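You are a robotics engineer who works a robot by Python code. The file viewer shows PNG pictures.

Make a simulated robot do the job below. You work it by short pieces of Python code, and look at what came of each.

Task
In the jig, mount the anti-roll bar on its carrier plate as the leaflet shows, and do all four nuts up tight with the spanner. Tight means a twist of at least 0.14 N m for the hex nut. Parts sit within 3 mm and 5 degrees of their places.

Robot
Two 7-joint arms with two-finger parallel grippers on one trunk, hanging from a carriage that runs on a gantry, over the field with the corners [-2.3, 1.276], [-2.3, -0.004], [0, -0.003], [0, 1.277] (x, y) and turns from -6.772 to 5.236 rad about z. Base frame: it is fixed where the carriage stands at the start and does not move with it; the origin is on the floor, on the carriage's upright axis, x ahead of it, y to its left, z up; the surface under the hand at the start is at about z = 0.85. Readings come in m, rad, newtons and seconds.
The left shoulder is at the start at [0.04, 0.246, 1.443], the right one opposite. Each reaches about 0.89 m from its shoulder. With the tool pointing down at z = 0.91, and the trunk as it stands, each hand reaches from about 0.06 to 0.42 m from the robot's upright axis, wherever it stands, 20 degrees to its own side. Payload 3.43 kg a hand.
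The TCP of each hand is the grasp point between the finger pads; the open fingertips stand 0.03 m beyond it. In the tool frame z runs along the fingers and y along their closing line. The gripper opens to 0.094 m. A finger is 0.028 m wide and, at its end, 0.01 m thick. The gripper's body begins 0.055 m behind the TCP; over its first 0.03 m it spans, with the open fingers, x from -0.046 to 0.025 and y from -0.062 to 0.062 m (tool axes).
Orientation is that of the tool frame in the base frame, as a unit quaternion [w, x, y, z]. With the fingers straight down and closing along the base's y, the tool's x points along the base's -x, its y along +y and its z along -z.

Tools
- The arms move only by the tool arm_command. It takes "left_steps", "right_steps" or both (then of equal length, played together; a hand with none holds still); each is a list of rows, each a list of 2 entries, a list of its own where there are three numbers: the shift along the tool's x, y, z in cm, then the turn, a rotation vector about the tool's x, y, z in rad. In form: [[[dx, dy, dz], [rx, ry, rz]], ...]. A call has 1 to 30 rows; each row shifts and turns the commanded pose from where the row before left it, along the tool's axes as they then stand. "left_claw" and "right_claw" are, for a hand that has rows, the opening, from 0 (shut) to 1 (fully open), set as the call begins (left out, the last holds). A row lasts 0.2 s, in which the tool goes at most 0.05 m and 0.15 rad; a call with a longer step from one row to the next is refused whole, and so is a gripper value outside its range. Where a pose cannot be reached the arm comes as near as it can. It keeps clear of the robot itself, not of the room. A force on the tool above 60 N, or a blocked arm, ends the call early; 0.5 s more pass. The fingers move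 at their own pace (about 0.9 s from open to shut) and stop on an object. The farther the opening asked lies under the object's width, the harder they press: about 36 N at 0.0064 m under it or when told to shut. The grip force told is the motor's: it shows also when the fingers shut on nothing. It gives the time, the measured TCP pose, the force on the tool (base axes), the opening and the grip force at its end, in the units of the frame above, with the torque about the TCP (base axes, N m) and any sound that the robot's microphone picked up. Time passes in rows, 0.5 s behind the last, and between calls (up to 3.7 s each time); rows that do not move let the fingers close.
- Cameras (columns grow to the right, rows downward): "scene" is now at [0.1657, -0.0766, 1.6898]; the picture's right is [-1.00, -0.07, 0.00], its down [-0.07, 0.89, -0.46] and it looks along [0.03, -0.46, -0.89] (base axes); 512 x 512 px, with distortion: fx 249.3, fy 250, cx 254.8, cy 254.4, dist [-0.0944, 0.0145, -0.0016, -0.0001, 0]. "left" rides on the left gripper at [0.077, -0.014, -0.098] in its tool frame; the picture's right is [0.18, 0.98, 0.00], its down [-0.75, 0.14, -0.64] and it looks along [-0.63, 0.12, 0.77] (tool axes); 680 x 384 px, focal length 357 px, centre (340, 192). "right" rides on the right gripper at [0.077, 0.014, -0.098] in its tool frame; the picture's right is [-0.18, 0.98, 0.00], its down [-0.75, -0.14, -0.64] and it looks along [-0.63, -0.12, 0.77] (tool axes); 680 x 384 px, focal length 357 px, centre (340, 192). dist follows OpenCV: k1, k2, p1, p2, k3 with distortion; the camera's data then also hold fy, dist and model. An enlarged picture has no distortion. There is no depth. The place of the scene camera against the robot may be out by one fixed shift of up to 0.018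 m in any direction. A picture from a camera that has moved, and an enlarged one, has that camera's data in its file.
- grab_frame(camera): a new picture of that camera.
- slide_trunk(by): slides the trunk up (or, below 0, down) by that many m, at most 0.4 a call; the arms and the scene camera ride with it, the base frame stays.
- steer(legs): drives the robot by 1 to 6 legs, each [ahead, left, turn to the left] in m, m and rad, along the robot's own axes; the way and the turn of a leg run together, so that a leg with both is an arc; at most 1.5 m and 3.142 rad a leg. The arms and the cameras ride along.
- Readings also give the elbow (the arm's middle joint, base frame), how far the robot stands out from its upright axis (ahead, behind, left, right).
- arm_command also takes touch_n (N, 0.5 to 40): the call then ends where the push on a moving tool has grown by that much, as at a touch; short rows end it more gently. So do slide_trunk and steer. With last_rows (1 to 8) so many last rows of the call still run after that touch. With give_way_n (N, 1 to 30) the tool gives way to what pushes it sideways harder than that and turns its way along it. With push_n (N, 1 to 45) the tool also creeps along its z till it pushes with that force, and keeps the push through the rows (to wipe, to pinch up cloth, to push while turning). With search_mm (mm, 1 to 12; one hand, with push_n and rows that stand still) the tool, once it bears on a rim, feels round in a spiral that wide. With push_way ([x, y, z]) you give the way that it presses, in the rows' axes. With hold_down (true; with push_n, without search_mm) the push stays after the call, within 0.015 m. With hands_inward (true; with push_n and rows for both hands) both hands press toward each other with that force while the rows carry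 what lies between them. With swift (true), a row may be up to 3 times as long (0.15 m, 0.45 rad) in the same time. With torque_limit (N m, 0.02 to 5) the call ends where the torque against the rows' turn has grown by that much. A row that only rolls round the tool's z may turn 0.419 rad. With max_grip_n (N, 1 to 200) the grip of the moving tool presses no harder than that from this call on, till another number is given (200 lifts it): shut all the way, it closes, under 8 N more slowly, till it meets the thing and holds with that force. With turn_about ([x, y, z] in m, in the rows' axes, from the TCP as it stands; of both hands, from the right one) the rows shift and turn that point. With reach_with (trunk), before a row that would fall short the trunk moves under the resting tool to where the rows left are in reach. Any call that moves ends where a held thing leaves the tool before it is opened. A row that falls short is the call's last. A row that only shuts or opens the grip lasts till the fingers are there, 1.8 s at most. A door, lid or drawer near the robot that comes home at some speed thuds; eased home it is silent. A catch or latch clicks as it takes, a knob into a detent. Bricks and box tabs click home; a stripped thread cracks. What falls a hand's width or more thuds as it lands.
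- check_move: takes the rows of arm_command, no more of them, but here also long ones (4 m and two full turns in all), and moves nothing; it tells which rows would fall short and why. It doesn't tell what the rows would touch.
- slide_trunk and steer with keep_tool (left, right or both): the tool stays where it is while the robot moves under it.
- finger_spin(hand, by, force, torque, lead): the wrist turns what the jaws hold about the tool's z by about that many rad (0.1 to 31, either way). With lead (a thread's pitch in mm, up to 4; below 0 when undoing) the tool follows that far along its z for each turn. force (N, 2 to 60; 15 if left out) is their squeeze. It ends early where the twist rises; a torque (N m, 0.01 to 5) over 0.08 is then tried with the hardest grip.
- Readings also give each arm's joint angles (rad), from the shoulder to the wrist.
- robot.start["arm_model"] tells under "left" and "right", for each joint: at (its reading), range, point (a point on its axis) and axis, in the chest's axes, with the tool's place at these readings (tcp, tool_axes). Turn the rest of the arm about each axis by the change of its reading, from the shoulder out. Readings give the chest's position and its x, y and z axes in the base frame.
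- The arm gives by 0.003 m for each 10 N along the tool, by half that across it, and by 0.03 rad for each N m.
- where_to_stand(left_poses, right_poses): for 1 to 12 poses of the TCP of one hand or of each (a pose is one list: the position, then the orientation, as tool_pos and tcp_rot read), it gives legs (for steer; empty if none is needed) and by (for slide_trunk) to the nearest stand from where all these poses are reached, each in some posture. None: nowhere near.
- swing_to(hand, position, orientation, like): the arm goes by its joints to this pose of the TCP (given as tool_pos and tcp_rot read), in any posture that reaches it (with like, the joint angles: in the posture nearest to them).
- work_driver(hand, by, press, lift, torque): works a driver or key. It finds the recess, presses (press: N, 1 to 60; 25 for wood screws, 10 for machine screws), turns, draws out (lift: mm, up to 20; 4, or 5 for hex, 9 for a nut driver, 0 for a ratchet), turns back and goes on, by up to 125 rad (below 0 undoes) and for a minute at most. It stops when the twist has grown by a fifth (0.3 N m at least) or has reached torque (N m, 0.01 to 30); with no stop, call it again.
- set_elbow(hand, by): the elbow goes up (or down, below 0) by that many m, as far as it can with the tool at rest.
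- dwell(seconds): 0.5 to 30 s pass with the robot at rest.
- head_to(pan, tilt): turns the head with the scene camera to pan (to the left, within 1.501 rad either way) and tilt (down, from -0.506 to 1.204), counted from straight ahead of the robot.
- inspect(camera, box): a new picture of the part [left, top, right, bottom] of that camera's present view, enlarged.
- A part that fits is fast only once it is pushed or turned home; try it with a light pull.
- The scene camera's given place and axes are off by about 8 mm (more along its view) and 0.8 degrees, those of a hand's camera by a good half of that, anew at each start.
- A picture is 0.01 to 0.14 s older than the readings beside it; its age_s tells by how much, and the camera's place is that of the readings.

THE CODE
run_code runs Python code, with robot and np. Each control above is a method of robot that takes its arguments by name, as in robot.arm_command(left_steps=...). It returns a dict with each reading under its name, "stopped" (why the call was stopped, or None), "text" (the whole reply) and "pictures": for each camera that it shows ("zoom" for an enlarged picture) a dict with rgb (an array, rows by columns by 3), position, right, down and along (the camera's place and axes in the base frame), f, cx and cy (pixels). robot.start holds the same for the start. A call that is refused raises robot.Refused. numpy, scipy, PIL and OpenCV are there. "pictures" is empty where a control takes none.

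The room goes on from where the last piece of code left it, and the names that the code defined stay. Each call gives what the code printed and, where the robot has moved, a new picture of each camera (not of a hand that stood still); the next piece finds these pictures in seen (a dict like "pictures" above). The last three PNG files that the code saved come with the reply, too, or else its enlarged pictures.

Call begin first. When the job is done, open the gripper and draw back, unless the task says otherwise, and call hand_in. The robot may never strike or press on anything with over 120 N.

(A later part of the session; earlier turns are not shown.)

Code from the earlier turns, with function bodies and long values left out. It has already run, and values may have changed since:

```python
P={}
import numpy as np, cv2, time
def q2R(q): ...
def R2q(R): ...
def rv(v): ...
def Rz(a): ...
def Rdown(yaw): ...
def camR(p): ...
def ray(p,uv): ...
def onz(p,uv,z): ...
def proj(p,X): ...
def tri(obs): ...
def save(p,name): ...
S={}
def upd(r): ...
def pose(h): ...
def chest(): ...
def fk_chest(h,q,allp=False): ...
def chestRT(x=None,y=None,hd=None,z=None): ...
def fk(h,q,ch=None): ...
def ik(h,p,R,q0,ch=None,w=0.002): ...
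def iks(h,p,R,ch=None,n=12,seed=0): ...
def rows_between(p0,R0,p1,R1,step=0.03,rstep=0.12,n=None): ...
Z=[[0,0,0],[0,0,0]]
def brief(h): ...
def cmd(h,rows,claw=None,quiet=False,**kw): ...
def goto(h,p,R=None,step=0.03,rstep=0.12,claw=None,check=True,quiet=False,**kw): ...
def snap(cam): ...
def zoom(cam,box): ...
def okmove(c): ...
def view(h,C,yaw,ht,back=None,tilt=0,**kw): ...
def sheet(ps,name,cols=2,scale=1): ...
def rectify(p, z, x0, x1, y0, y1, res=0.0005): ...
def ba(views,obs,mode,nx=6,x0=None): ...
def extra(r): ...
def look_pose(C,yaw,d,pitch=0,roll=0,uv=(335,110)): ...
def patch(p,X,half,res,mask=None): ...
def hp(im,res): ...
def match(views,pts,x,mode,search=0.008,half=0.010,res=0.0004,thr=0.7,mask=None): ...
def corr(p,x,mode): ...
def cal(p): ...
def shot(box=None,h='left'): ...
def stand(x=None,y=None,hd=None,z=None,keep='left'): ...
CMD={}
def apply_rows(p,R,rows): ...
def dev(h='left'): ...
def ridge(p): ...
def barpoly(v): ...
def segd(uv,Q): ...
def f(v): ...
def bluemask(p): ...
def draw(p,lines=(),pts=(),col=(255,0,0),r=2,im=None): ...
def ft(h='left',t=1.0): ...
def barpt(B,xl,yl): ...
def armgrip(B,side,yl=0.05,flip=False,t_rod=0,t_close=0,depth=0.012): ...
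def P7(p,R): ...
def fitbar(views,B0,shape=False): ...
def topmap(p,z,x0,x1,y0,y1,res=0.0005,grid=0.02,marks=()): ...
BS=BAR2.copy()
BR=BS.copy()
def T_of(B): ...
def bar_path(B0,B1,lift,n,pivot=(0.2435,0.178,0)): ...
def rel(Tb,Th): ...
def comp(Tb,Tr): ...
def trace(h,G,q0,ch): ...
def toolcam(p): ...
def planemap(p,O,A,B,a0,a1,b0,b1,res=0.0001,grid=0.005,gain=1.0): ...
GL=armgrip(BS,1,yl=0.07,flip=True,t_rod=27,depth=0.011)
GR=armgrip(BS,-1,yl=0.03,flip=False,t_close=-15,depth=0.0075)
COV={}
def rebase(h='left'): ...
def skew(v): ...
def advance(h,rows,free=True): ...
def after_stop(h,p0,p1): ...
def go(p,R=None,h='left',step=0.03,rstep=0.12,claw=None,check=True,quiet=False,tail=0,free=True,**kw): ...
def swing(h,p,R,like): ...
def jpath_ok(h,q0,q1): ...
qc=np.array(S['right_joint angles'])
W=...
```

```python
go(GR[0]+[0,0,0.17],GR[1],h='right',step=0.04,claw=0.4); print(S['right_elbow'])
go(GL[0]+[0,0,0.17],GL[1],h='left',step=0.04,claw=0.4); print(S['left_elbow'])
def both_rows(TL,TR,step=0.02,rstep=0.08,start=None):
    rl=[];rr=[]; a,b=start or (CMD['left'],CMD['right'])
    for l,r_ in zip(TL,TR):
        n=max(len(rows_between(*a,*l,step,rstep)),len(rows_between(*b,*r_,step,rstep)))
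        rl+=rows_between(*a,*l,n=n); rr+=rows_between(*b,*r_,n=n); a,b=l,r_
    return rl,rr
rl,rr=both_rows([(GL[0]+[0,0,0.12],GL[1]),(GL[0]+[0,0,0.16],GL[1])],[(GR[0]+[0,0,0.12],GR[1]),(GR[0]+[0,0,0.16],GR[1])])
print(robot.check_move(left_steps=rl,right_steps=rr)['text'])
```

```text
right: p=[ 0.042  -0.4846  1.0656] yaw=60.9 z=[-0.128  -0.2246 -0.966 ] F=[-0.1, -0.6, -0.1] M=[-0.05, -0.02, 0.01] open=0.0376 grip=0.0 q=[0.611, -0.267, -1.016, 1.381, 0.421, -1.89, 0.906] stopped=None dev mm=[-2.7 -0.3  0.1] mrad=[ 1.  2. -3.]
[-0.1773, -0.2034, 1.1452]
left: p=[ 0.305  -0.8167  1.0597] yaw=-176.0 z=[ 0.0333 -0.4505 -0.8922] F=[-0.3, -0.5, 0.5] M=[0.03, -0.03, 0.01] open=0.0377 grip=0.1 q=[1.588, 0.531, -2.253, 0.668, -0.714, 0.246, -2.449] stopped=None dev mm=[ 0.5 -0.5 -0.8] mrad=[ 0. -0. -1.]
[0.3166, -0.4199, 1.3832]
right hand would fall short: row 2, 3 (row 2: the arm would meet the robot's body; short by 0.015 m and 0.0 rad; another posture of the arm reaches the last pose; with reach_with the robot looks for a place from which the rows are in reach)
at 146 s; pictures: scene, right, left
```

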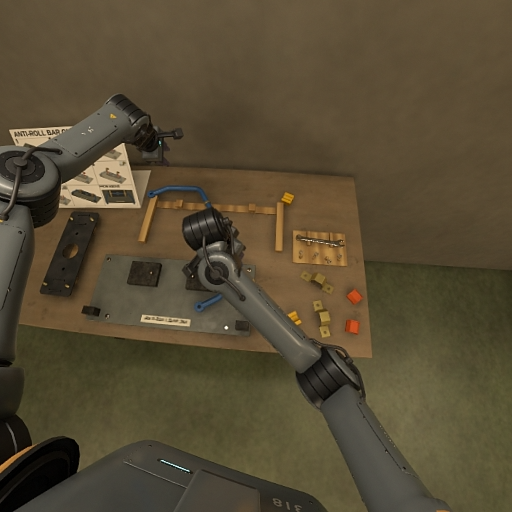

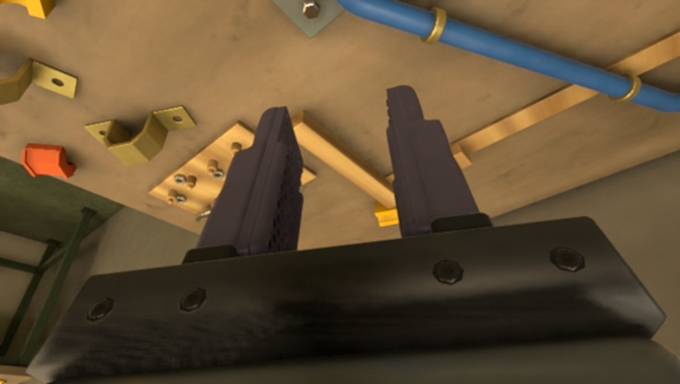

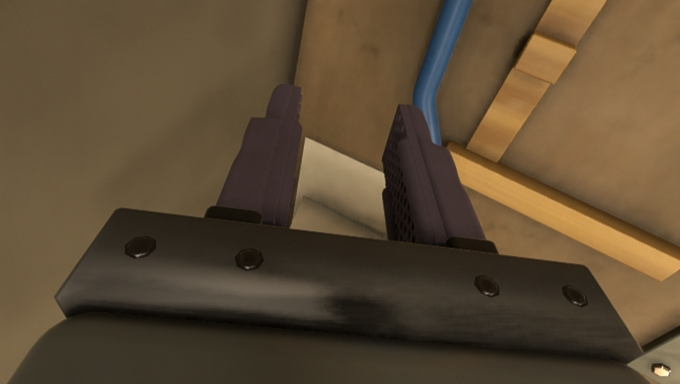

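```python
stand(hd=-99.8,keep='both'); print(brief('left')); print(brief('right'))
def trunk(by,**kw):
    z0=S['chest position'][2]; r=upd(robot.slide_trunk(by=float(by),**kw))
    if extra(r) or r['stopped']: print('slide:',extra(r),r['stopped'])
    if 'keep_tool' not in kw:
        for h in CMD: CMD[h]=(CMD[h][0]+[0,0,by],CMD[h][1]); COV[h]=COV[h]+np.diag([0.001**2]*3+[0.001**2]*3)
    return r
trunk(-0.13); print(S['chest position'])
print(brief('left'),dev('left')); print(brief('right'),dev('right'))
for dz in (0.0,0.02):
    rl,rr=both_rows([(GL[0]+[0,0,dz],GL[1])],[(GR[0]+[0,0,dz],GR[1])]); print(dz,robot.check_move(left_steps=rl,right_steps=rr)['text'])
p=shot(); save(draw(p,[barpoly(BS)]),'z0.png'); p=snap('right'); save(draw(p,[barpoly(BS)]),'z1.png')
```

```text
stand [0.0004, -0.0009, -1.738] [-0.001, 0.0002, 1.397]
left: p=[ 0.3044 -0.8177  1.0601] yaw=-175.7 z=[ 0.0342 -0.4504 -0.8922] F=[0.2, -0.6, 0.6] M=[-0.01, 0.01, 0.0] open=0.0377 grip=0.0 q=[1.552, 0.417, -2.276, 0.536, -0.709, 0.319, -2.452] stopped=None
right: p=[ 0.0421 -0.4863  1.0646] yaw=61.0 z=[-0.1277 -0.2249 -0.966 ] F=[0.1, 0.3, 0.0] M=[-0.01, -0.01, 0.0] open=0.0376 grip=0.1 q=[0.609, -0.22, -1.002, 1.433, 0.431, -1.916, 0.915] stopped=None
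[-0.0007, -0.0005, 1.2684]
left: p=[ 0.3036 -0.8168  0.9319] yaw=-175.8 z=[ 0.0323 -0.4504 -0.8922] F=[0.4, 0.3, 0.5] M=[0.02, 0.0, -0.02] open=0.0377 grip=0.0 q=[1.55, 0.417, -2.271, 0.534, -0.71, 0.318, -2.456] stopped=None dev mm=[-0.9 -0.6  1.4] mrad=[0. 3. 2.]
right: p=[ 0.0408 -0.4858  0.9355] yaw=61.0 z=[-0.125  -0.2256 -0.9662] F=[-0.5, -0.8, 0.1] M=[0.01, -0.03, 0.0] open=0.0376 grip=0.1 q=[0.607, -0.22, -1.0, 1.433, 0.426, -1.913, 0.918] stopped=None dev mm=[-3.9 -1.5  0. ] mrad=[ 1. -0.  0.]
0.0 every row is in reach
0.02 every row is in reach
at 149 s; pictures: scene, right, left, z0.png, z1.png
```

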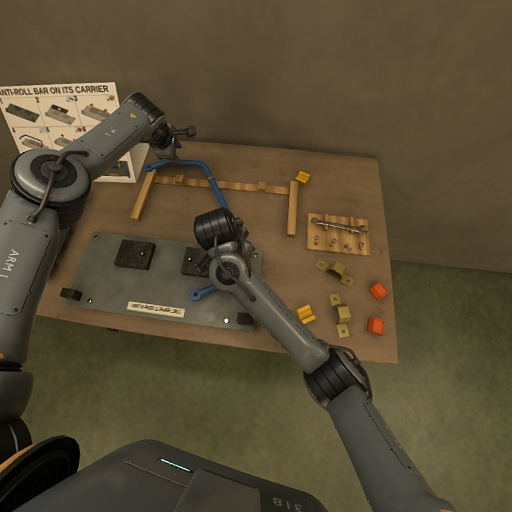

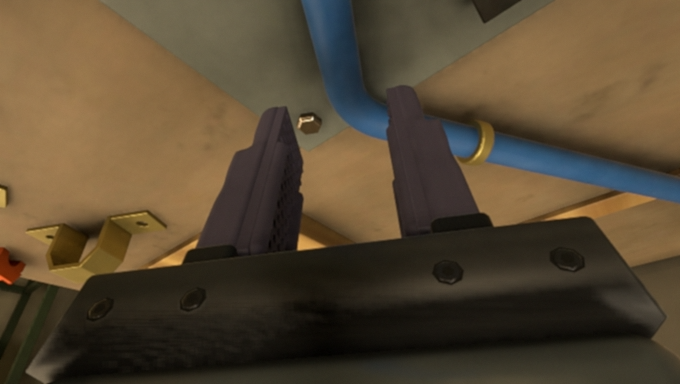

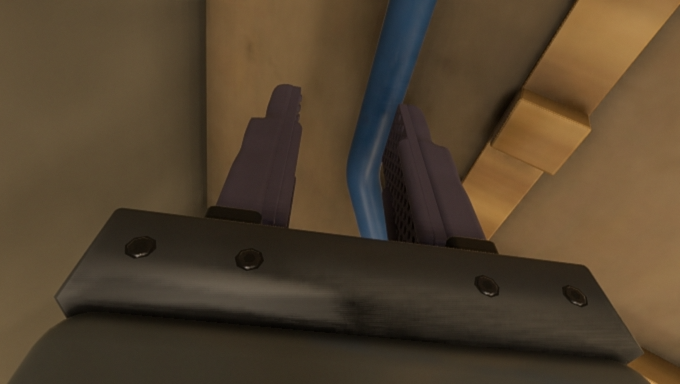

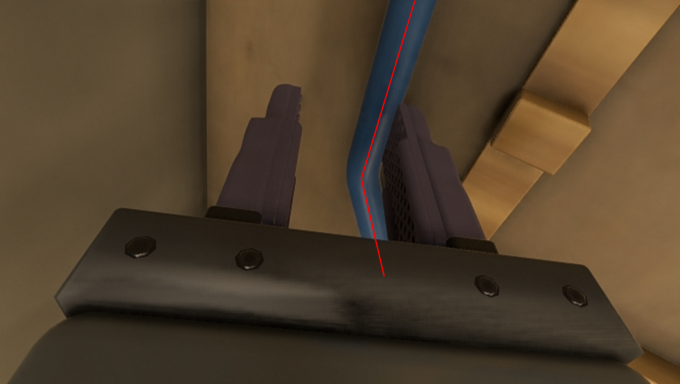

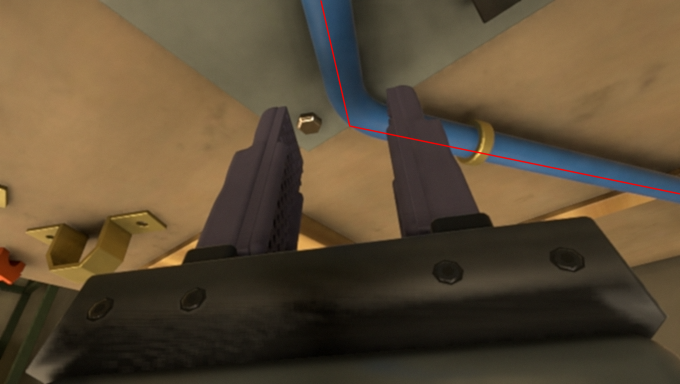

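```python
CMD['right']=(pose('right')[0],CMD['right'][1]); COV['right']=np.diag([0.001**2]*3+[0.003**2]*3)
for h,G in(('left',GL),('right',GR)):
    go(G[0]-0.035*G[1][:,2],G[1],h=h,step=0.01,claw=0.36)
    go(G[0]-0.015*G[1][:,2],G[1],h=h,step=0.005,touch_n=4)
    go(G[0],G[1],h=h,step=0.002,touch_n=3)
```

```text
left: p=[ 0.3033 -0.8014  0.9236] yaw=-175.8 z=[ 0.0323 -0.4504 -0.8922] F=[0.1, 0.3, 0.1] M=[-0.01, -0.04, 0.02] open=0.0339 grip=0.0 q=[1.581, 0.499, -2.236, 0.709, -0.709, 0.209, -2.438] stopped=None dev mm=[ 0.3 -0.5  0.3] mrad=[2. 1. 2.]
left: p=[ 0.3022 -0.8098  0.9042] yaw=-175.9 z=[ 0.0318 -0.4505 -0.8922] F=[-0.2, 1.2, -0.7] M=[-0.03, -0.01, -0.02] open=0.0339 grip=0.0 q=[1.51, 0.429, -2.255, 0.562, -0.675, 0.274, -2.443] stopped=None dev mm=[-0.6 -0.4 -0.5] mrad=[2. 1. 1.]
left: p=[ 0.3021 -0.8161  0.8913] yaw=-175.9 z=[ 0.0318 -0.4505 -0.8922] F=[0.1, -0.7, 0.9] M=[-0.02, 0.02, 0.04] open=0.0339 grip=0.0 q=[1.442, 0.353, -2.3, 0.389, -0.642, 0.37, -2.435] stopped=None dev mm=[-1.1 -0.1 -0.2] mrad=[2. 0. 1.]
right: p=[ 0.0501 -0.4763  0.9284] yaw=61.1 z=[-0.1274 -0.2249 -0.966 ] F=[-0.3, 0.7, 0.2] M=[-0.01, -0.01, -0.01] open=0.0339 grip=0.0 q=[0.593, -0.223, -1.028, 1.433, 0.433, -1.908, 0.939] stopped=None dev mm=[ 0.2 -0.1 -0.4] mrad=[1. 2. 1.]
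right: p=[ 0.0482 -0.4796  0.9097] yaw=61.0 z=[-0.1277 -0.2249 -0.966 ] F=[-0.4, 0.3, -0.9] M=[-0.03, 0.0, -0.01] open=0.0339 grip=0.0 q=[0.574, -0.223, -1.021, 1.4, 0.431, -1.859, 0.93] stopped=None dev mm=[ 0.6  0.7 -0.1] mrad=[ 1.  2. -1.]
right: p=[ 0.047  -0.4851  0.8943] yaw=61.0 z=[-0.1277 -0.2249 -0.966 ] F=[0.2, 0.0, -0.4] M=[0.02, -0.02, -0.02] open=0.0339 grip=0.2 q=[0.559, -0.227, -1.011, 1.363, 0.428, -1.815, 0.923] stopped=None dev mm=[ 1.2 -0.8 -0.8] mrad=[ 1.  2. -1.]
at 158 s; pictures: scene, right, left
```

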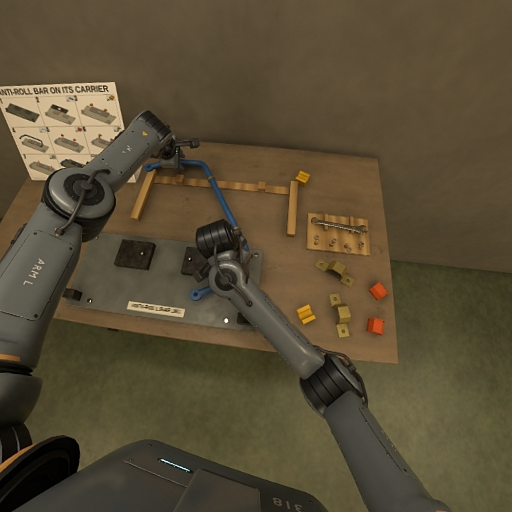

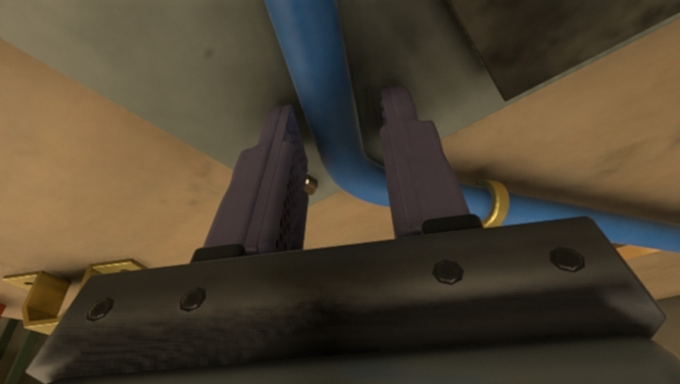

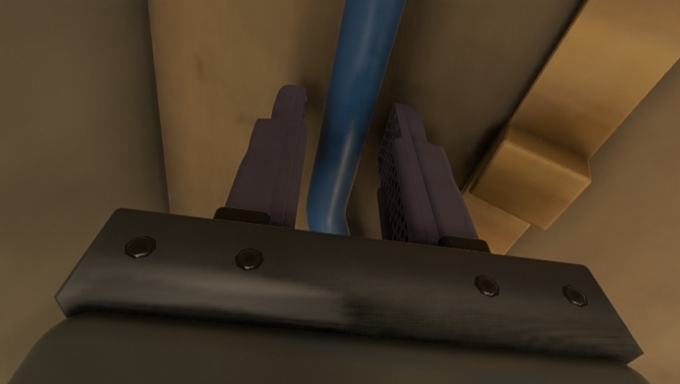

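```python
def cmd2(rl,rr,cl=None,cr=None,check=True,**kw):
    if check:
        c=robot.check_move(left_steps=rl,right_steps=rr)
        if not okmove(c): raise RuntimeError(c['text'])
    a=dict(left_steps=rl,right_steps=rr)
    if cl is not None: a['left_claw']=float(cl)
    if cr is not None: a['right_claw']=float(cr)
    r=upd(robot.arm_command(**a,**kw)); e=extra(r)
    if e: print('  note:',e)
    for h,rows in(('left',rl),('right',rr)):
        if r['stopped']: after_stop(h,CMD[h][0],apply_rows(*CMD[h],rows)[0])
        else: advance(h,rows,free=False)
    return r
def show2():
    for h in('left','right'): print(brief(h),dev(h))
cmd2([Z]*6,[Z]*6,0,0); show2()
HL=rel(T_of(BS),CMD['left']); HR=rel(T_of(BS),CMD['right'])
def carry(Ts,step=0.01,rstep=0.03,tail=0,**kw):
    rl,rr=both_rows([comp(T,HL) for T in Ts],[comp(T,HR) for T in Ts],step,rstep)
    rl+=[Z]*tail; rr+=[Z]*tail
    for i in range(0,len(rl),30):
        r=cmd2(rl[i:i+30],rr[i:i+30],**kw)
        if r['stopped']: break
    return r
pb,Rb=T_of(BS)
carry([(pb+[0,0,0.015],Rb)],step=0.002,tail=4); upd(robot.dwell(seconds=1.5)); show2()
```

```text
left: p=[ 0.3039 -0.8171  0.8911] yaw=-176.8 z=[ 0.0354 -0.4506 -0.892 ] F=[2.0, -2.5, -0.1] M=[0.03, -0.27, -0.52] open=0.0187 grip=35.9 q=[1.442, 0.351, -2.309, 0.391, -0.637, 0.372, -2.447] stopped=None dev mm=[ 0.7 -1.1 -0.4] mrad=[  3. -11. -15.]
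right: p=[ 0.0453 -0.4837  0.8949] yaw=61.1 z=[-0.1278 -0.2205 -0.967 ] F=[-2.7, 2.0, 0.2] M=[0.09, 0.0, 0.06] open=0.0192 grip=35.9 q=[0.557, -0.225, -1.009, 1.365, 0.428, -1.819, 0.92] stopped=None dev mm=[-0.5  0.6 -0.2] mrad=[6. 2. 1.]
left: p=[ 0.3031 -0.8148  0.9023] yaw=-176.3 z=[ 0.0319 -0.4506 -0.8922] F=[3.5, -3.1, -8.1] M=[0.0, -0.01, -0.39] open=0.0186 grip=36.8 q=[1.478, 0.379, -2.288, 0.447, -0.663, 0.351, -2.456] stopped=None dev mm=[-0.1  1.2 -4.2] mrad=[ 2. -3. -7.]
right: p=[ 0.0441 -0.4823  0.9057] yaw=61.4 z=[-0.1294 -0.2174 -0.9675] F=[-3.0, 2.5, -9.5] M=[0.22, 0.03, 0.16] open=0.0191 grip=36.1 q=[0.572, -0.227, -1.005, 1.381, 0.424, -1.85, 0.916] stopped=None dev mm=[-1.7  2.  -4.4] mrad=[10.  5.  5.]
at 164 s; pictures: scene, right, left
```

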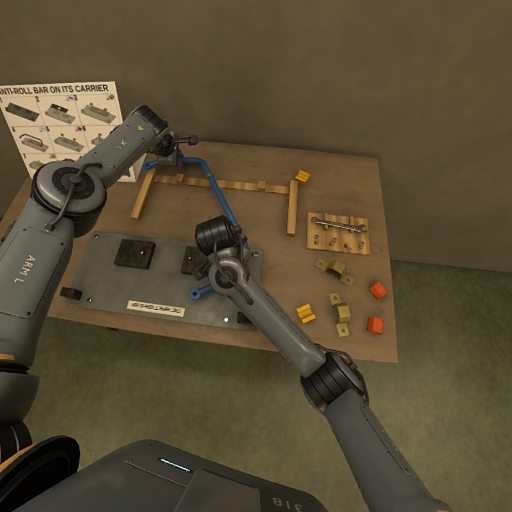

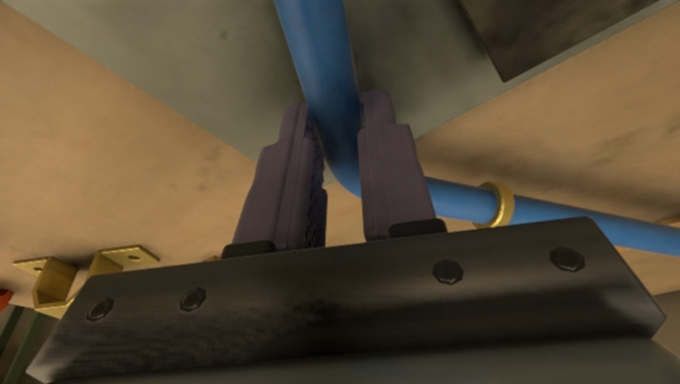

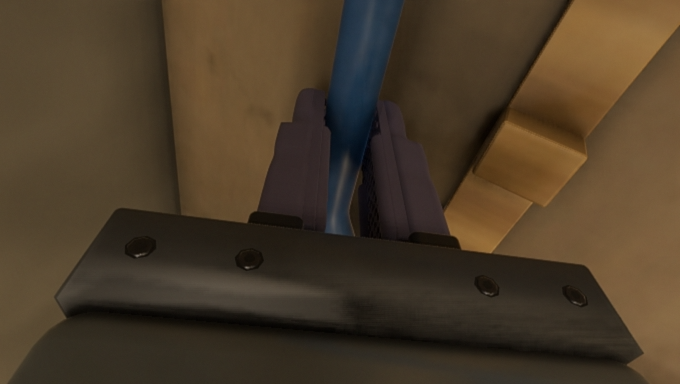

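```python
BS_l=BS.copy(); BS_l[2]+=0.038; BR_l=BR.copy(); BR_l[2]+=0.032
PATH=bar_path(BS_l,BR_l,0,10)
carry([PATH[0]],step=0.004); show2()
carry(PATH[1:7],step=0.012,rstep=0.03,tail=2); show2()
```

```text
left: p=[ 0.3049 -0.8144  0.9249] yaw=-176.4 z=[ 0.0313 -0.4468 -0.8941] F=[2.7, -3.2, -8.0] M=[-0.04, -0.02, -0.31] open=0.0186 grip=36.1 q=[1.539, 0.415, -2.272, 0.529, -0.7, 0.319, -2.463] stopped=None dev mm=[ 1.7  1.6 -4.6] mrad=[ 7. -4. -9.]
right: p=[ 0.0451 -0.4832  0.9284] yaw=61.5 z=[-0.1291 -0.2174 -0.9675] F=[-3.2, 3.1, -8.6] M=[0.18, 0.05, 0.22] open=0.0191 grip=35.7 q=[0.6, -0.229, -1.0, 1.414, 0.421, -1.904, 0.916] stopped=None dev mm=[-0.7  1.1 -4.7] mrad=[10.  5.  6.]
left: p=[ 0.332  -0.7431  0.9278] yaw=-141.2 z=[ 0.2846 -0.3845 -0.8782] F=[3.5, -1.1, -8.4] M=[-0.11, 0.01, -0.11] open=0.0186 grip=35.8 q=[1.618, 0.613, -2.103, 0.986, -0.997, -0.168, -1.854] stopped=None dev mm=[-0.1  2.5 -0.3] mrad=[ 2. -6. -0.]
right: p=[-0.0707 -0.6179  0.9271] yaw=96.3 z=[ 0.018  -0.2794 -0.96  ] F=[-2.9, 0.3, -8.6] M=[0.24, 0.08, 0.08] open=0.0191 grip=35.4 q=[0.653, -0.251, -0.438, 1.194, 0.047, -1.607, 0.187] stopped=None dev mm=[-2.3  1.6 -2. ] mrad=[14.  5.  6.]
at 171 s; pictures: scene, right, left
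```

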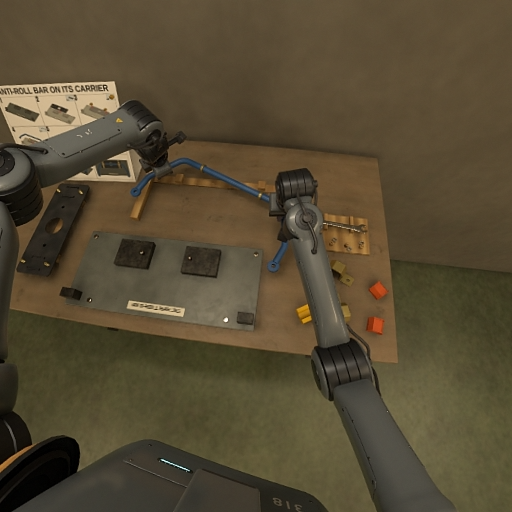

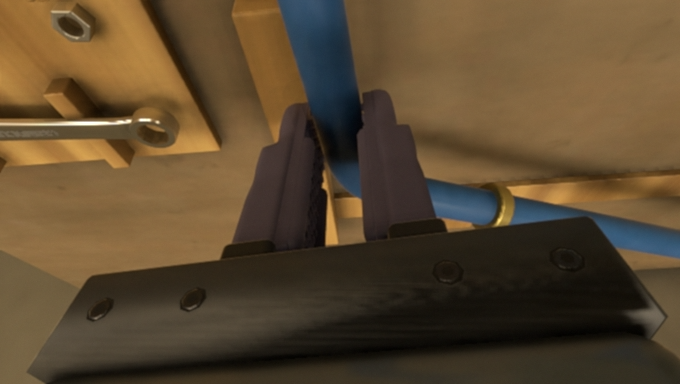

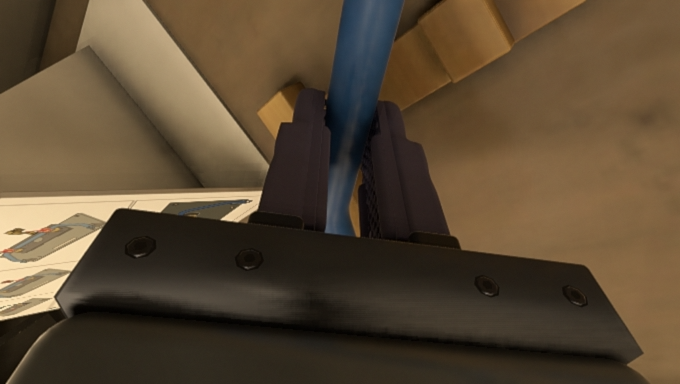

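```python
stand(hd=-90,keep='both'); show2()
rl,rr=both_rows([comp(T,HL) for T in PATH[7:]+[T_of(BR)]],[comp(T,HR) for T in PATH[7:]+[T_of(BR)]],0.02,0.06)
print(robot.check_move(left_steps=rl,right_steps=rr)['text'])
```

```text
stand [0.0007, 0.0001, -1.576] [-0.0002, 0.0011, 1.2681]
left: p=[ 0.3282 -0.7449  0.9256] yaw=-141.3 z=[ 0.2792 -0.3866 -0.879 ] F=[3.7, -1.3, -8.4] M=[-0.08, -0.08, -0.06] open=0.0186 grip=36.0 q=[1.541, 0.264, -2.103, 0.62, -0.977, -0.028, -1.97] stopped=None dev mm=[-3.9  0.7 -2.5] mrad=[ 0. -1. -2.]
right: p=[-0.0734 -0.618   0.9271] yaw=96.0 z=[ 0.0173 -0.2822 -0.9592] F=[-4.9, 0.9, -8.7] M=[0.25, 0.13, -0.05] open=0.0191 grip=36.0 q=[0.562, -0.11, -0.353, 1.403, 0.075, -1.693, 0.192] stopped=None dev mm=[-5.   1.5 -2. ] mrad=[11.  4.  1.]
every row is in reach
at 173 s; pictures: scene, right, left
```

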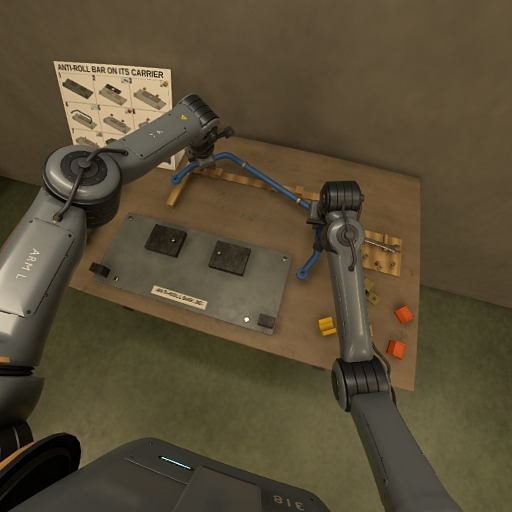

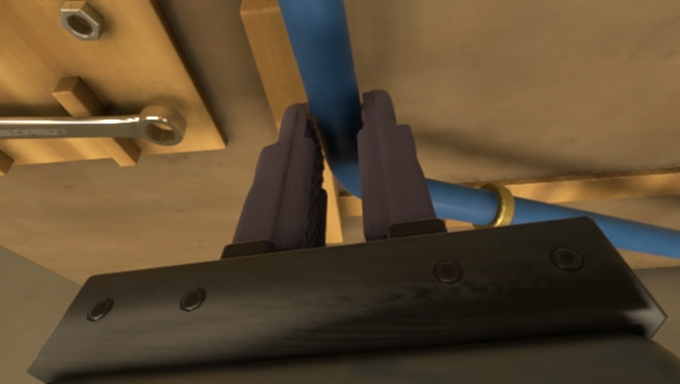

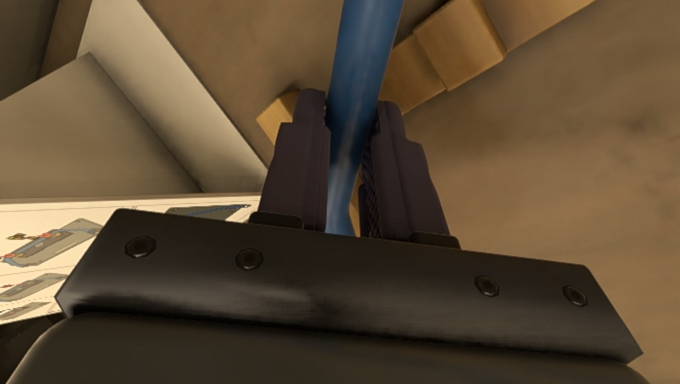

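```python
for h in CMD: CMD[h]=(CMD[h][0]+[-0.0033,0,0],CMD[h][1])
carry(PATH[7:],step=0.012,rstep=0.03)
pb,Rb=T_of(BR); carry([(pb+[0,0,0.014],Rb)],step=0.004,tail=2); show2()
save(zoom('scene',[150,120,350,280]),'z0.png')
```

```text
left: p=[ 0.3641 -0.6826  0.9069] yaw=-118.1 z=[ 0.411  -0.2558 -0.875 ] F=[4.7, 0.7, -7.9] M=[0.28, -0.13, 0.01] open=0.0186 grip=35.4 q=[1.531, 0.391, -2.016, 0.836, -1.168, -0.23, -1.545] stopped=None dev mm=[-1.6 -0.1 -2.6] mrad=[12. -9. -0.]
right: p=[-0.054  -0.7214  0.9149] yaw=119.3 z=[ 0.1244 -0.2797 -0.952 ] F=[-4.9, 0.4, -6.2] M=[0.14, 0.27, 0.07] open=0.0191 grip=35.7 q=[0.918, -0.209, -0.122, 0.731, -0.136, -1.358, -0.138] stopped=None dev mm=[-1.8  2.6  0.8] mrad=[ 5.  4. -2.]
at 178 s; pictures: scene, right, left, z0.png
```

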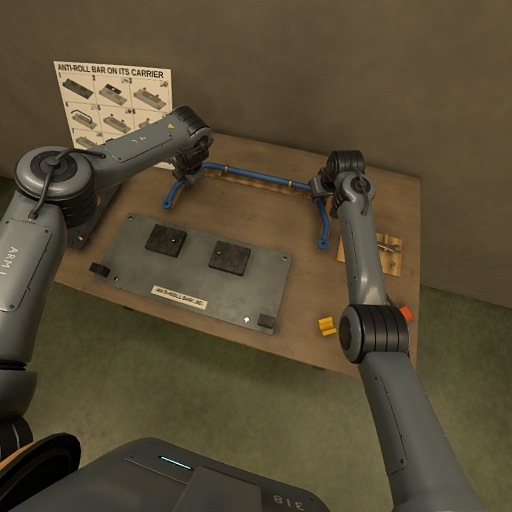

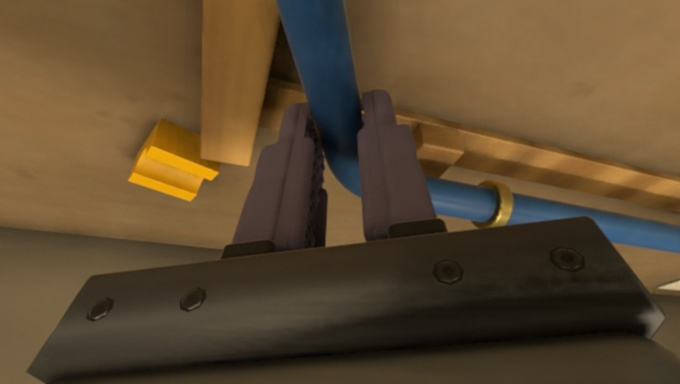

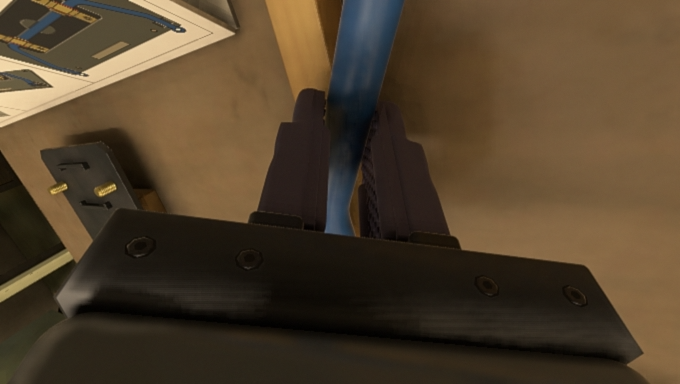

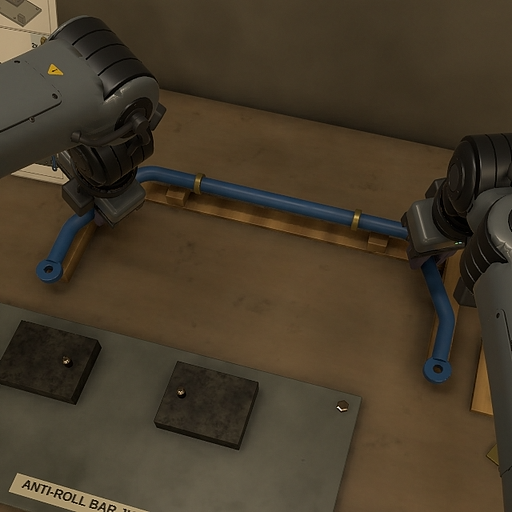

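```python
T0=(pb+[0,0,0.014],Rb); pv=np.array([0,0.16,0]); piv=T0[0]+T0[1]@pv
def loads(t=0.8):
    upd(robot.dwell(seconds=t)); s=''
    for h in('left','right'): s+=f" {h[0]}: z={S[h+'_tool_pos'][2]} F={S[h+'_ft_force']} M={S[h+'_moment']}"
    return s,S['left_ft_force'][2]+S['right_ft_force'][2]
print(loads())
for a in np.arange(0.02,0.161,0.02):
    R_=T0[1]@rv([a,0,0]); Tn=(piv-R_@pv,R_); carry([Tn],step=0.001,rstep=0.01); s,tot=loads(); print(round(a,2),s,round(tot,1))
    if tot>-4: break
```

```text
(' l: z=0.907 F=[4.9, 0.4, -8.2] M=[0.28, -0.02, -0.1] r: z=0.9149 F=[-4.8, -0.8, -5.7] M=[0.13, 0.07, 0.08]', -13.899999999999999)
0.02  l: z=0.9064 F=[4.0, 1.0, -8.4] M=[0.27, -0.08, -0.09] r: z=0.9114 F=[-3.9, -0.7, -5.8] M=[0.08, 0.19, -0.01] -14.2
0.04  l: z=0.905 F=[4.4, 0.9, -8.3] M=[0.21, -0.08, -0.32] r: z=0.9086 F=[-4.5, -1.5, -6.9] M=[0.05, 0.27, 0.03] -15.2
0.06  l: z=0.903 F=[3.8, 1.3, -7.8] M=[0.15, -0.24, -0.2] r: z=0.907 F=[-3.9, -0.7, -6.3] M=[0.1, 0.22, 0.04] -14.1
0.08  l: z=0.9018 F=[4.3, 2.1, -6.0] M=[-0.13, 0.04, -0.22] r: z=0.906 F=[-4.8, 0.7, -2.8] M=[-0.04, 0.34, 0.02] -8.8
0.1  l: z=0.9017 F=[5.6, 2.6, -4.1] M=[-0.13, -0.11, 0.12] r: z=0.907 F=[-6.2, 1.8, 0.0] M=[-0.04, 0.22, 0.0] -4.1
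0.12  l: z=0.9013 F=[6.1, 0.1, -0.4] M=[-0.22, -0.11, 0.3] r: z=0.9074 F=[-6.4, 5.9, 7.4] M=[-0.05, 0.13, 0.04] 7.0
at 189 s; pictures: scene, right, left
```

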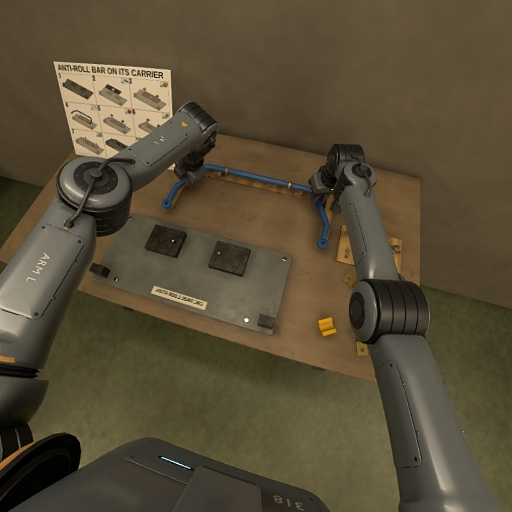

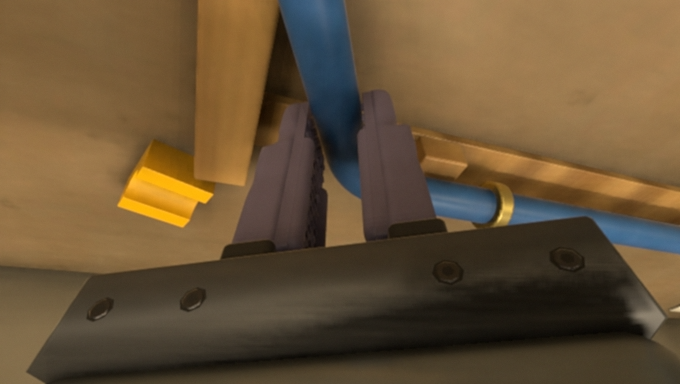

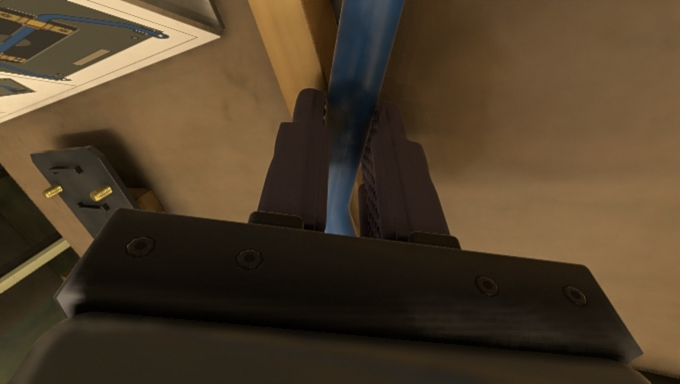

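```python
R_=T0[1]@rv([0.105,0,0]); carry([(piv-R_@pv,R_)],step=0.001,rstep=0.01); print(loads())
cmd2([Z]*5,[Z]*5,0.33,0.33); show2()
P['relL']=pose('left'); P['relR']=pose('right')
cmd2([[[0,0,-0.8],[0,0,0]]]*5,[[[0,0,-0.8],[0,0,0]]]*5); show2()
cmd2([[[0,0,-2],[0,0,0]]]*4,[[[0,0,-2],[0,0,0]]]*4); show2()
```

```text
(' l: z=0.9015 F=[5.0, 1.8, -5.9] M=[-0.12, 0.01, 0.16] r: z=0.9071 F=[-5.0, -0.4, 0.7] M=[0.04, 0.03, 0.1]', -5.2)
left: p=[ 0.3656 -0.6867  0.9019] yaw=-118.1 z=[ 0.4062 -0.1734 -0.8972] F=[0.0, -0.3, 0.4] M=[-0.01, -0.01, 0.01] open=0.0303 grip=0.0 q=[1.487, 0.265, -2.042, 0.578, -1.215, -0.098, -1.672] stopped=None dev mm=[-0.1 -2.9  1.4] mrad=[ 0. -4. -1.]
right: p=[-0.0509 -0.725   0.9016] yaw=118.5 z=[ 0.1277 -0.182  -0.975 ] F=[-0.1, 0.2, -0.6] M=[-0.02, -0.02, -0.01] open=0.0311 grip=0.0 q=[1.079, -0.23, -0.063, 0.417, -0.115, -1.297, -0.161] stopped=None dev mm=[1.2 0.6 0.6] mrad=[ 1. -0. -1.]
left: p=[ 0.3494 -0.6801  0.938 ] yaw=-117.8 z=[ 0.4065 -0.1724 -0.8972] F=[0.6, 0.7, -0.6] M=[0.01, 0.01, -0.01] open=0.0303 grip=0.0 q=[1.567, 0.319, -2.002, 0.745, -1.299, -0.147, -1.593] stopped=None dev mm=[-0.2 -3.2  1.5] mrad=[-1. -4.  3.]
right: p=[-0.0554 -0.7174  0.9414] yaw=118.8 z=[ 0.1264 -0.1807 -0.9754] F=[0.5, -0.1, 0.8] M=[-0.01, -0.02, 0.01] open=0.0311 grip=0.0 q=[0.988, -0.225, -0.061, 0.689, -0.155, -1.482, -0.133] stopped=None dev mm=[1.8 0.8 1.4] mrad=[2. 2. 3.]
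left: p=[ 0.3162 -0.664   1.0087] yaw=-118.1 z=[ 0.407  -0.175  -0.8965] F=[0.3, -0.5, -0.6] M=[-0.03, 0.02, 0.0] open=0.0303 grip=0.0 q=[1.751, 0.328, -2.079, 0.965, -1.398, -0.052, -1.438] stopped=None dev mm=[-1.2 -1.   0.3] mrad=[-1. -5. -1.]
right: p=[-0.0685 -0.7039  1.0173] yaw=118.8 z=[ 0.1281 -0.1817 -0.975 ] F=[0.3, 0.6, 0.2] M=[-0.04, -0.01, 0.0] open=0.0311 grip=0.1 q=[0.969, -0.239, -0.012, 0.937, -0.223, -1.717, -0.094] stopped=None dev mm=[-1.  -0.3 -0.7] mrad=[1. 0. 3.]
at 195 s; pictures: scene, right, left
```

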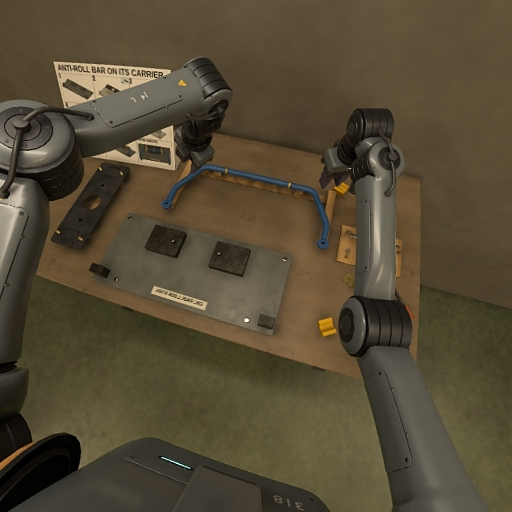

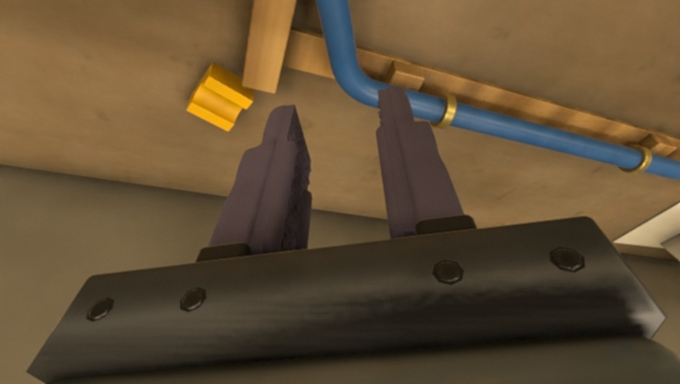

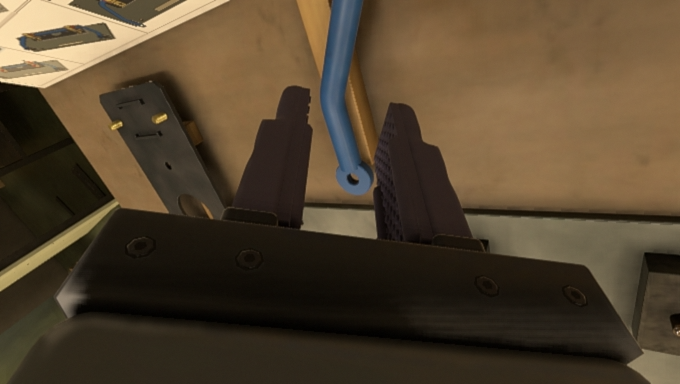

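```python
q=np.array([0.35,0.45,0.0,1.75,0,-1.0,0]); p_,R_,pts=fk('right',q); print(p_,R_[:,2],pts[3])
U,_,Vt=np.linalg.svd(R_); go([-0.15,-0.66,1.06],CMD['right'][1]@rv([0,-0.2,0]),h='right',step=0.04,quiet=True)
swing('right',p_,U@Vt,q)
go([0.36,-0.52,1.04],Rdown(np.radians(-120)),step=0.04,claw=1.0)
stand(hd=-112,z=1.25,keep=None); rebase('left'); rebase('right')
robot.head_to(pan=0.9,tilt=1.0)
print(brief('left'))
```

```text
[-0.4434 -0.6649  1.0715] [-0.3228 -0.8646 -0.3852] [-0.395  -0.1719  0.9924]
right: p=[-0.4425 -0.6648  1.0707] yaw=121.9 z=[-0.3258 -0.8657 -0.3799] F=[-0.4, 0.6, -0.2] M=[0.02, 0.01, 0.02] open=0.0311 grip=0.0 q=[0.51, 0.937, -0.464, 1.752, -0.208, -0.962, 0.773] stopped=None dev mm=[ 0.9  0.1 -0.8] mrad=[-5.  4. -2.] [-0.5123, -0.1667, 1.1002]
left: p=[ 0.3582 -0.5225  1.0398] yaw=-119.8 z=[ 0.0045  0.0003 -1.    ] F=[0.1, -0.3, 0.7] M=[0.02, -0.01, -0.01] open=0.0938 grip=0.0 q=[2.014, 0.859, -2.126, 1.609, -1.351, 0.272, -1.388] stopped=None dev mm=[-0.9 -1.7 -0.3] mrad=[-0. -3.  1.]
stand [0.0011, -0.0026, -1.966] [-0.0003, -0.0015, 1.2528]
left: p=[ 0.1333 -0.6183  1.0239] yaw=-142.1 z=[ 0.0044 -0.0006 -1.    ] F=[0.4, 0.0, 0.3] M=[0.0, 0.0, -0.01] open=0.0938 grip=0.1 q=[2.018, 0.852, -2.143, 1.609, -1.339, 0.279, -1.382] stopped=None
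at 204 s; pictures: scene, right, left
```

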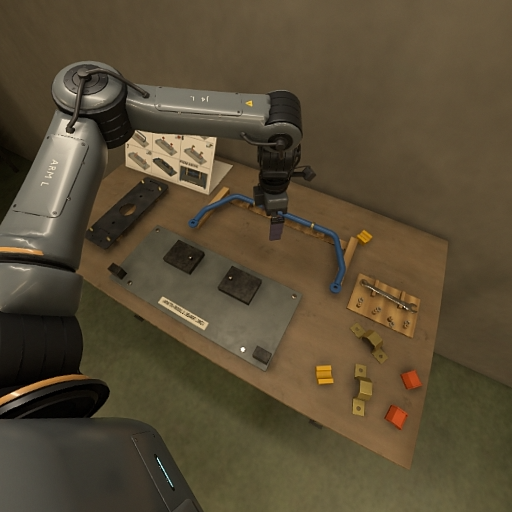

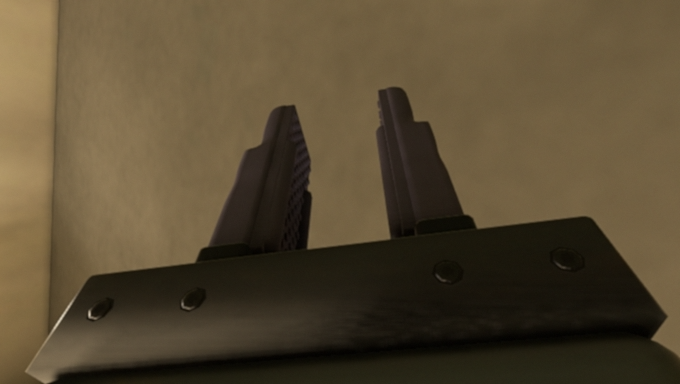

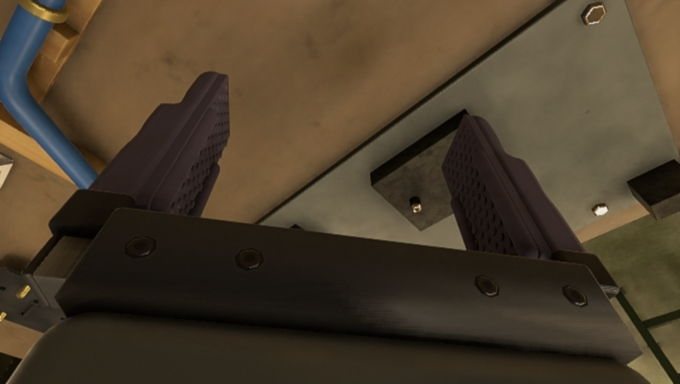

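```python
PV=[]
go([0.42,-0.48,1.04],Rdown(np.radians(-170)),step=0.04,quiet=True)
for C,yaw,d,pit,rol in [((0.645,-0.515,0.88),-180,0.30,5,0),((0.645,-0.42,0.88),-170,0.24,5,0),((0.645,-0.60,0.88),-200,0.25,0,0),((0.645,-0.515,0.88),-215,0.24,10,0),((0.645,-0.47,0.88),-120,0.26,10,0),((0.645,-0.41,0.88),-90,0.24,10,-10)]:
    p_,R_=look_pose(C,yaw,d,pit,rol,uv=(335,125))
    try:
        go(p_,R_,step=0.04,rstep=0.14,tail=1); PV.append(shot())
    except RuntimeError as e: print(yaw,p_,e)
sheet(PV,'cal.png',cols=2)
```

```text
Traceback (most recent call last):
  File "code47", line 3, in <module>
    go([0.42,-0.48,1.04],Rdown(np.radians(-170)),step=0.04,quiet=True)
    ~~^^^^^^^^^^^^^^^^^^^^^^^^^^^^^^^^^^^^^^^^^^^^^^^^^^^^^^^^^^^^^^^^
  File "code33", line 26, in go
    if not okmove(c): raise RuntimeError('check_move: '+c['text'])
                      ^^^^^^^^^^^^^^^^^^^^^^^^^^^^^^^^^^^^^^^^^^^^
RuntimeError: check_move: left hand would fall short: row 5, 6, 7, 8 (row 5: joint 3, 5 at its end (1 is at the shoulder); short by 0.025 m and 0.035 rad; another posture of the arm reaches the last pose; with reach_with the robot looks for a place from which the rows are in reach)
at 204 s; pictures: scene
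```

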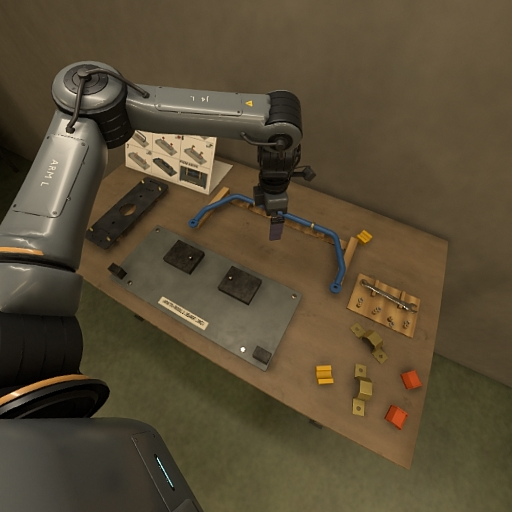

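```python
save(topmap(P['b1'],0.878,0.54,0.76,-0.72,-0.32,0.0005),'z0.png')
qL=np.array(S['left_joint angles'])
for hd in (-75,-85,-95,-105):
  for zt in (1.2,1.27,1.34):
    ch=chestRT(0,0,np.radians(hd),zt); s=f'{hd} {zt}:'
    for tp_ in ([0.61,-0.51,0.90],[0.61,-0.51,0.96],[0.55,-0.48,1.04],[0.42,-0.48,1.0],[0.25,-0.50,0.91]):
        q,e,er,mg=ik('left',np.array(tp_),Rdown(np.radians(-90)),qL,ch); s+=f' [e={e:.3f} mg={mg:.2f}]'
    print(s)
```

```text
-75 1.2: [e=0.000 mg=0.04] [e=0.000 mg=0.00] [e=0.000 mg=0.13] [e=0.000 mg=0.25] [e=0.000 mg=0.34]
-75 1.27: [e=0.000 mg=0.00] [e=0.000 mg=0.04] [e=0.000 mg=0.20] [e=0.000 mg=0.27] [e=0.000 mg=0.34]
-75 1.34: [e=0.008 mg=0.00] [e=0.001 mg=0.00] [e=0.000 mg=0.24] [e=0.000 mg=0.30] [e=0.000 mg=0.35]
-85 1.2: [e=0.000 mg=0.20] [e=0.000 mg=0.14] [e=0.000 mg=0.07] [e=0.000 mg=0.17] [e=0.000 mg=0.31]
-85 1.27: [e=0.000 mg=0.27] [e=0.000 mg=0.21] [e=0.000 mg=0.13] [e=0.000 mg=0.21] [e=0.000 mg=0.33]
-85 1.34: [e=0.000 mg=0.42] [e=0.000 mg=0.29] [e=0.000 mg=0.19] [e=0.000 mg=0.26] [e=0.000 mg=0.35]
-95 1.2: [e=0.000 mg=0.12] [e=0.000 mg=0.03] [e=0.021 mg=0.00] [e=0.000 mg=0.01] [e=0.000 mg=0.26]
-95 1.27: [e=0.000 mg=0.24] [e=0.000 mg=0.14] [e=0.000 mg=0.00] [e=0.000 mg=0.09] [e=0.000 mg=0.29]
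-95 1.34: [e=0.000 mg=0.36] [e=0.000 mg=0.26] [e=0.000 mg=0.08] [e=0.000 mg=0.19] [e=0.000 mg=0.34]
-105 1.2: [e=0.000 mg=0.00] [e=0.023 mg=0.00] [e=0.101 mg=0.00] [e=0.053 mg=0.00] [e=0.000 mg=0.15]
-105 1.27: [e=0.000 mg=0.21] [e=0.000 mg=0.03] [e=0.060 mg=0.00] [e=0.014 mg=0.00] [e=0.000 mg=0.23]
-105 1.34: [e=0.000 mg=0.39] [e=0.000 mg=0.23] [e=0.000 mg=0.56] [e=0.000 mg=0.10] [e=0.000 mg=0.32]
at 204 s; pictures: z0.png
```

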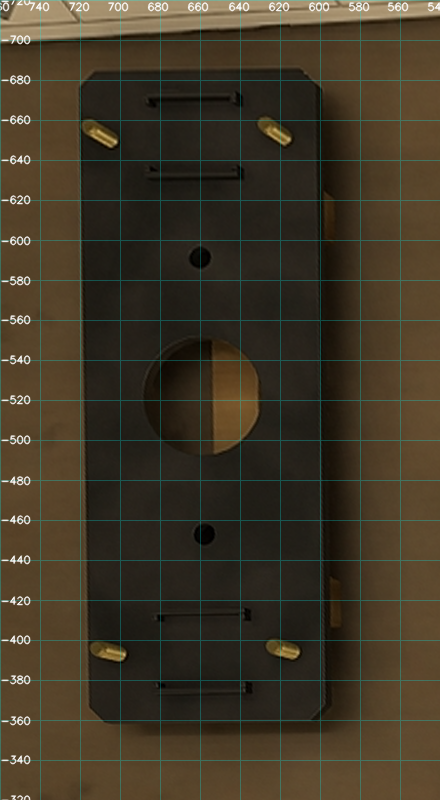

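```python
go([0.15,-0.55,1.04],step=0.04,quiet=True)
stand(z=1.32,hd=-88,keep=None); rebase('left'); rebase('right'); print(brief('left'))
robot.head_to(pan=0.7,tilt=1.05)
PV=[]
go([0.45,-0.46,1.05],Rdown(np.radians(-160)),step=0.04,quiet=True)
for C,yaw,d,pit,rol in [((0.645,-0.515,0.88),-180,0.30,5,0),((0.645,-0.42,0.88),-170,0.24,5,0),((0.645,-0.60,0.88),-200,0.25,0,0),((0.645,-0.515,0.88),-200,0.22,10,0),((0.645,-0.47,0.88),-130,0.26,10,0),((0.645,-0.41,0.88),-90,0.24,10,-10)]:
    p_,R_=look_pose(C,yaw,d,pit,rol,uv=(335,125))
    try:
        go(p_,R_,step=0.04,rstep=0.14,tail=1); PV.append(shot())
    except RuntimeError as e: print(yaw,p_,e)
sheet(PV,'cal.png',cols=2)
```

```text
stand [0.001, 0.0042, -1.52] [0.0004, 0.0002, 1.3191]
left: p=[ 0.3688 -0.4319  1.1031] yaw=-116.8 z=[ 0.0017  0.001  -1.    ] F=[-0.7, -0.4, -1.0] M=[0.03, -0.01, 0.02] open=0.0938 grip=0.0 q=[2.162, 0.995, -2.189, 1.934, -1.365, 0.25, -1.222] stopped=None
left: p=[ 0.5883 -0.5227  1.0462] yaw=-179.7 z=[-0.0819 -0.0042 -0.9966] F=[0.2, -0.2, 0.5] M=[0.01, -0.02, 0.02] open=0.0938 grip=0.0 q=[1.941, 0.827, -2.517, 0.963, -1.121, 0.658, -3.03] stopped=None dev mm=[-2.3  0.4 -1.2] mrad=[-3. -6.  5.]
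left: p=[ 0.6135 -0.4282  0.9933] yaw=-170.1 z=[-0.081  -0.015  -0.9966] F=[0.0, 0.4, -0.5] M=[0.01, 0.0, 0.0] open=0.0938 grip=0.0 q=[1.96, 1.182, -2.374, 1.267, -1.169, 0.349, -2.93] stopped=None dev mm=[-2.7  0.5 -0.2] mrad=[-0. -5. -3.]
-200 [ 0.6024 -0.5895  0.9993] check_move: left hand would fall short: row 3, 4, 5 (row 3: joint 3, 7 at its end (1 is at the shoulder); short by 0.033 m and 0.122 rad; another posture of the arm reaches the last pose; with reach_with the robot looks for a place from which the rows are in reach)
-200 [ 0.6324 -0.513   0.9768] check_move: left hand would fall short: row 2, 3, 4 (row 2: joint 3, 7 at its end (1 is at the shoulder); short by 0.02 m and 0.122 rad; another posture of the arm reaches the last pose; with reach_with the robot looks for a place from which the rows are in reach)
left: p=[ 0.6341 -0.4928  1.0161] yaw=-129.9 z=[-0.1148 -0.1306 -0.9848] F=[0.3, -0.3, 0.0] M=[-0.04, -0.01, -0.01] open=0.0938 grip=0.1 q=[1.815, 1.068, -2.204, 0.981, -1.152, 0.456, -2.342] stopped=None dev mm=[1.  0.2 1.3] mrad=[2. 4. 1.]
left: p=[ 0.6703 -0.4288  0.9945] yaw=-89.9 z=[-0.1738 -0.1741 -0.9693] F=[-0.3, -0.5, -0.1] M=[-0.04, -0.02, 0.02] open=0.0938 grip=0.1 q=[1.733, 1.276, -2.058, 1.047, -1.168, 0.415, -1.806] stopped=None dev mm=[1.8 0.5 0.9] mrad=[-3.  1.  1.]
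at 217 s; pictures: scene, right, left, cal.png
```

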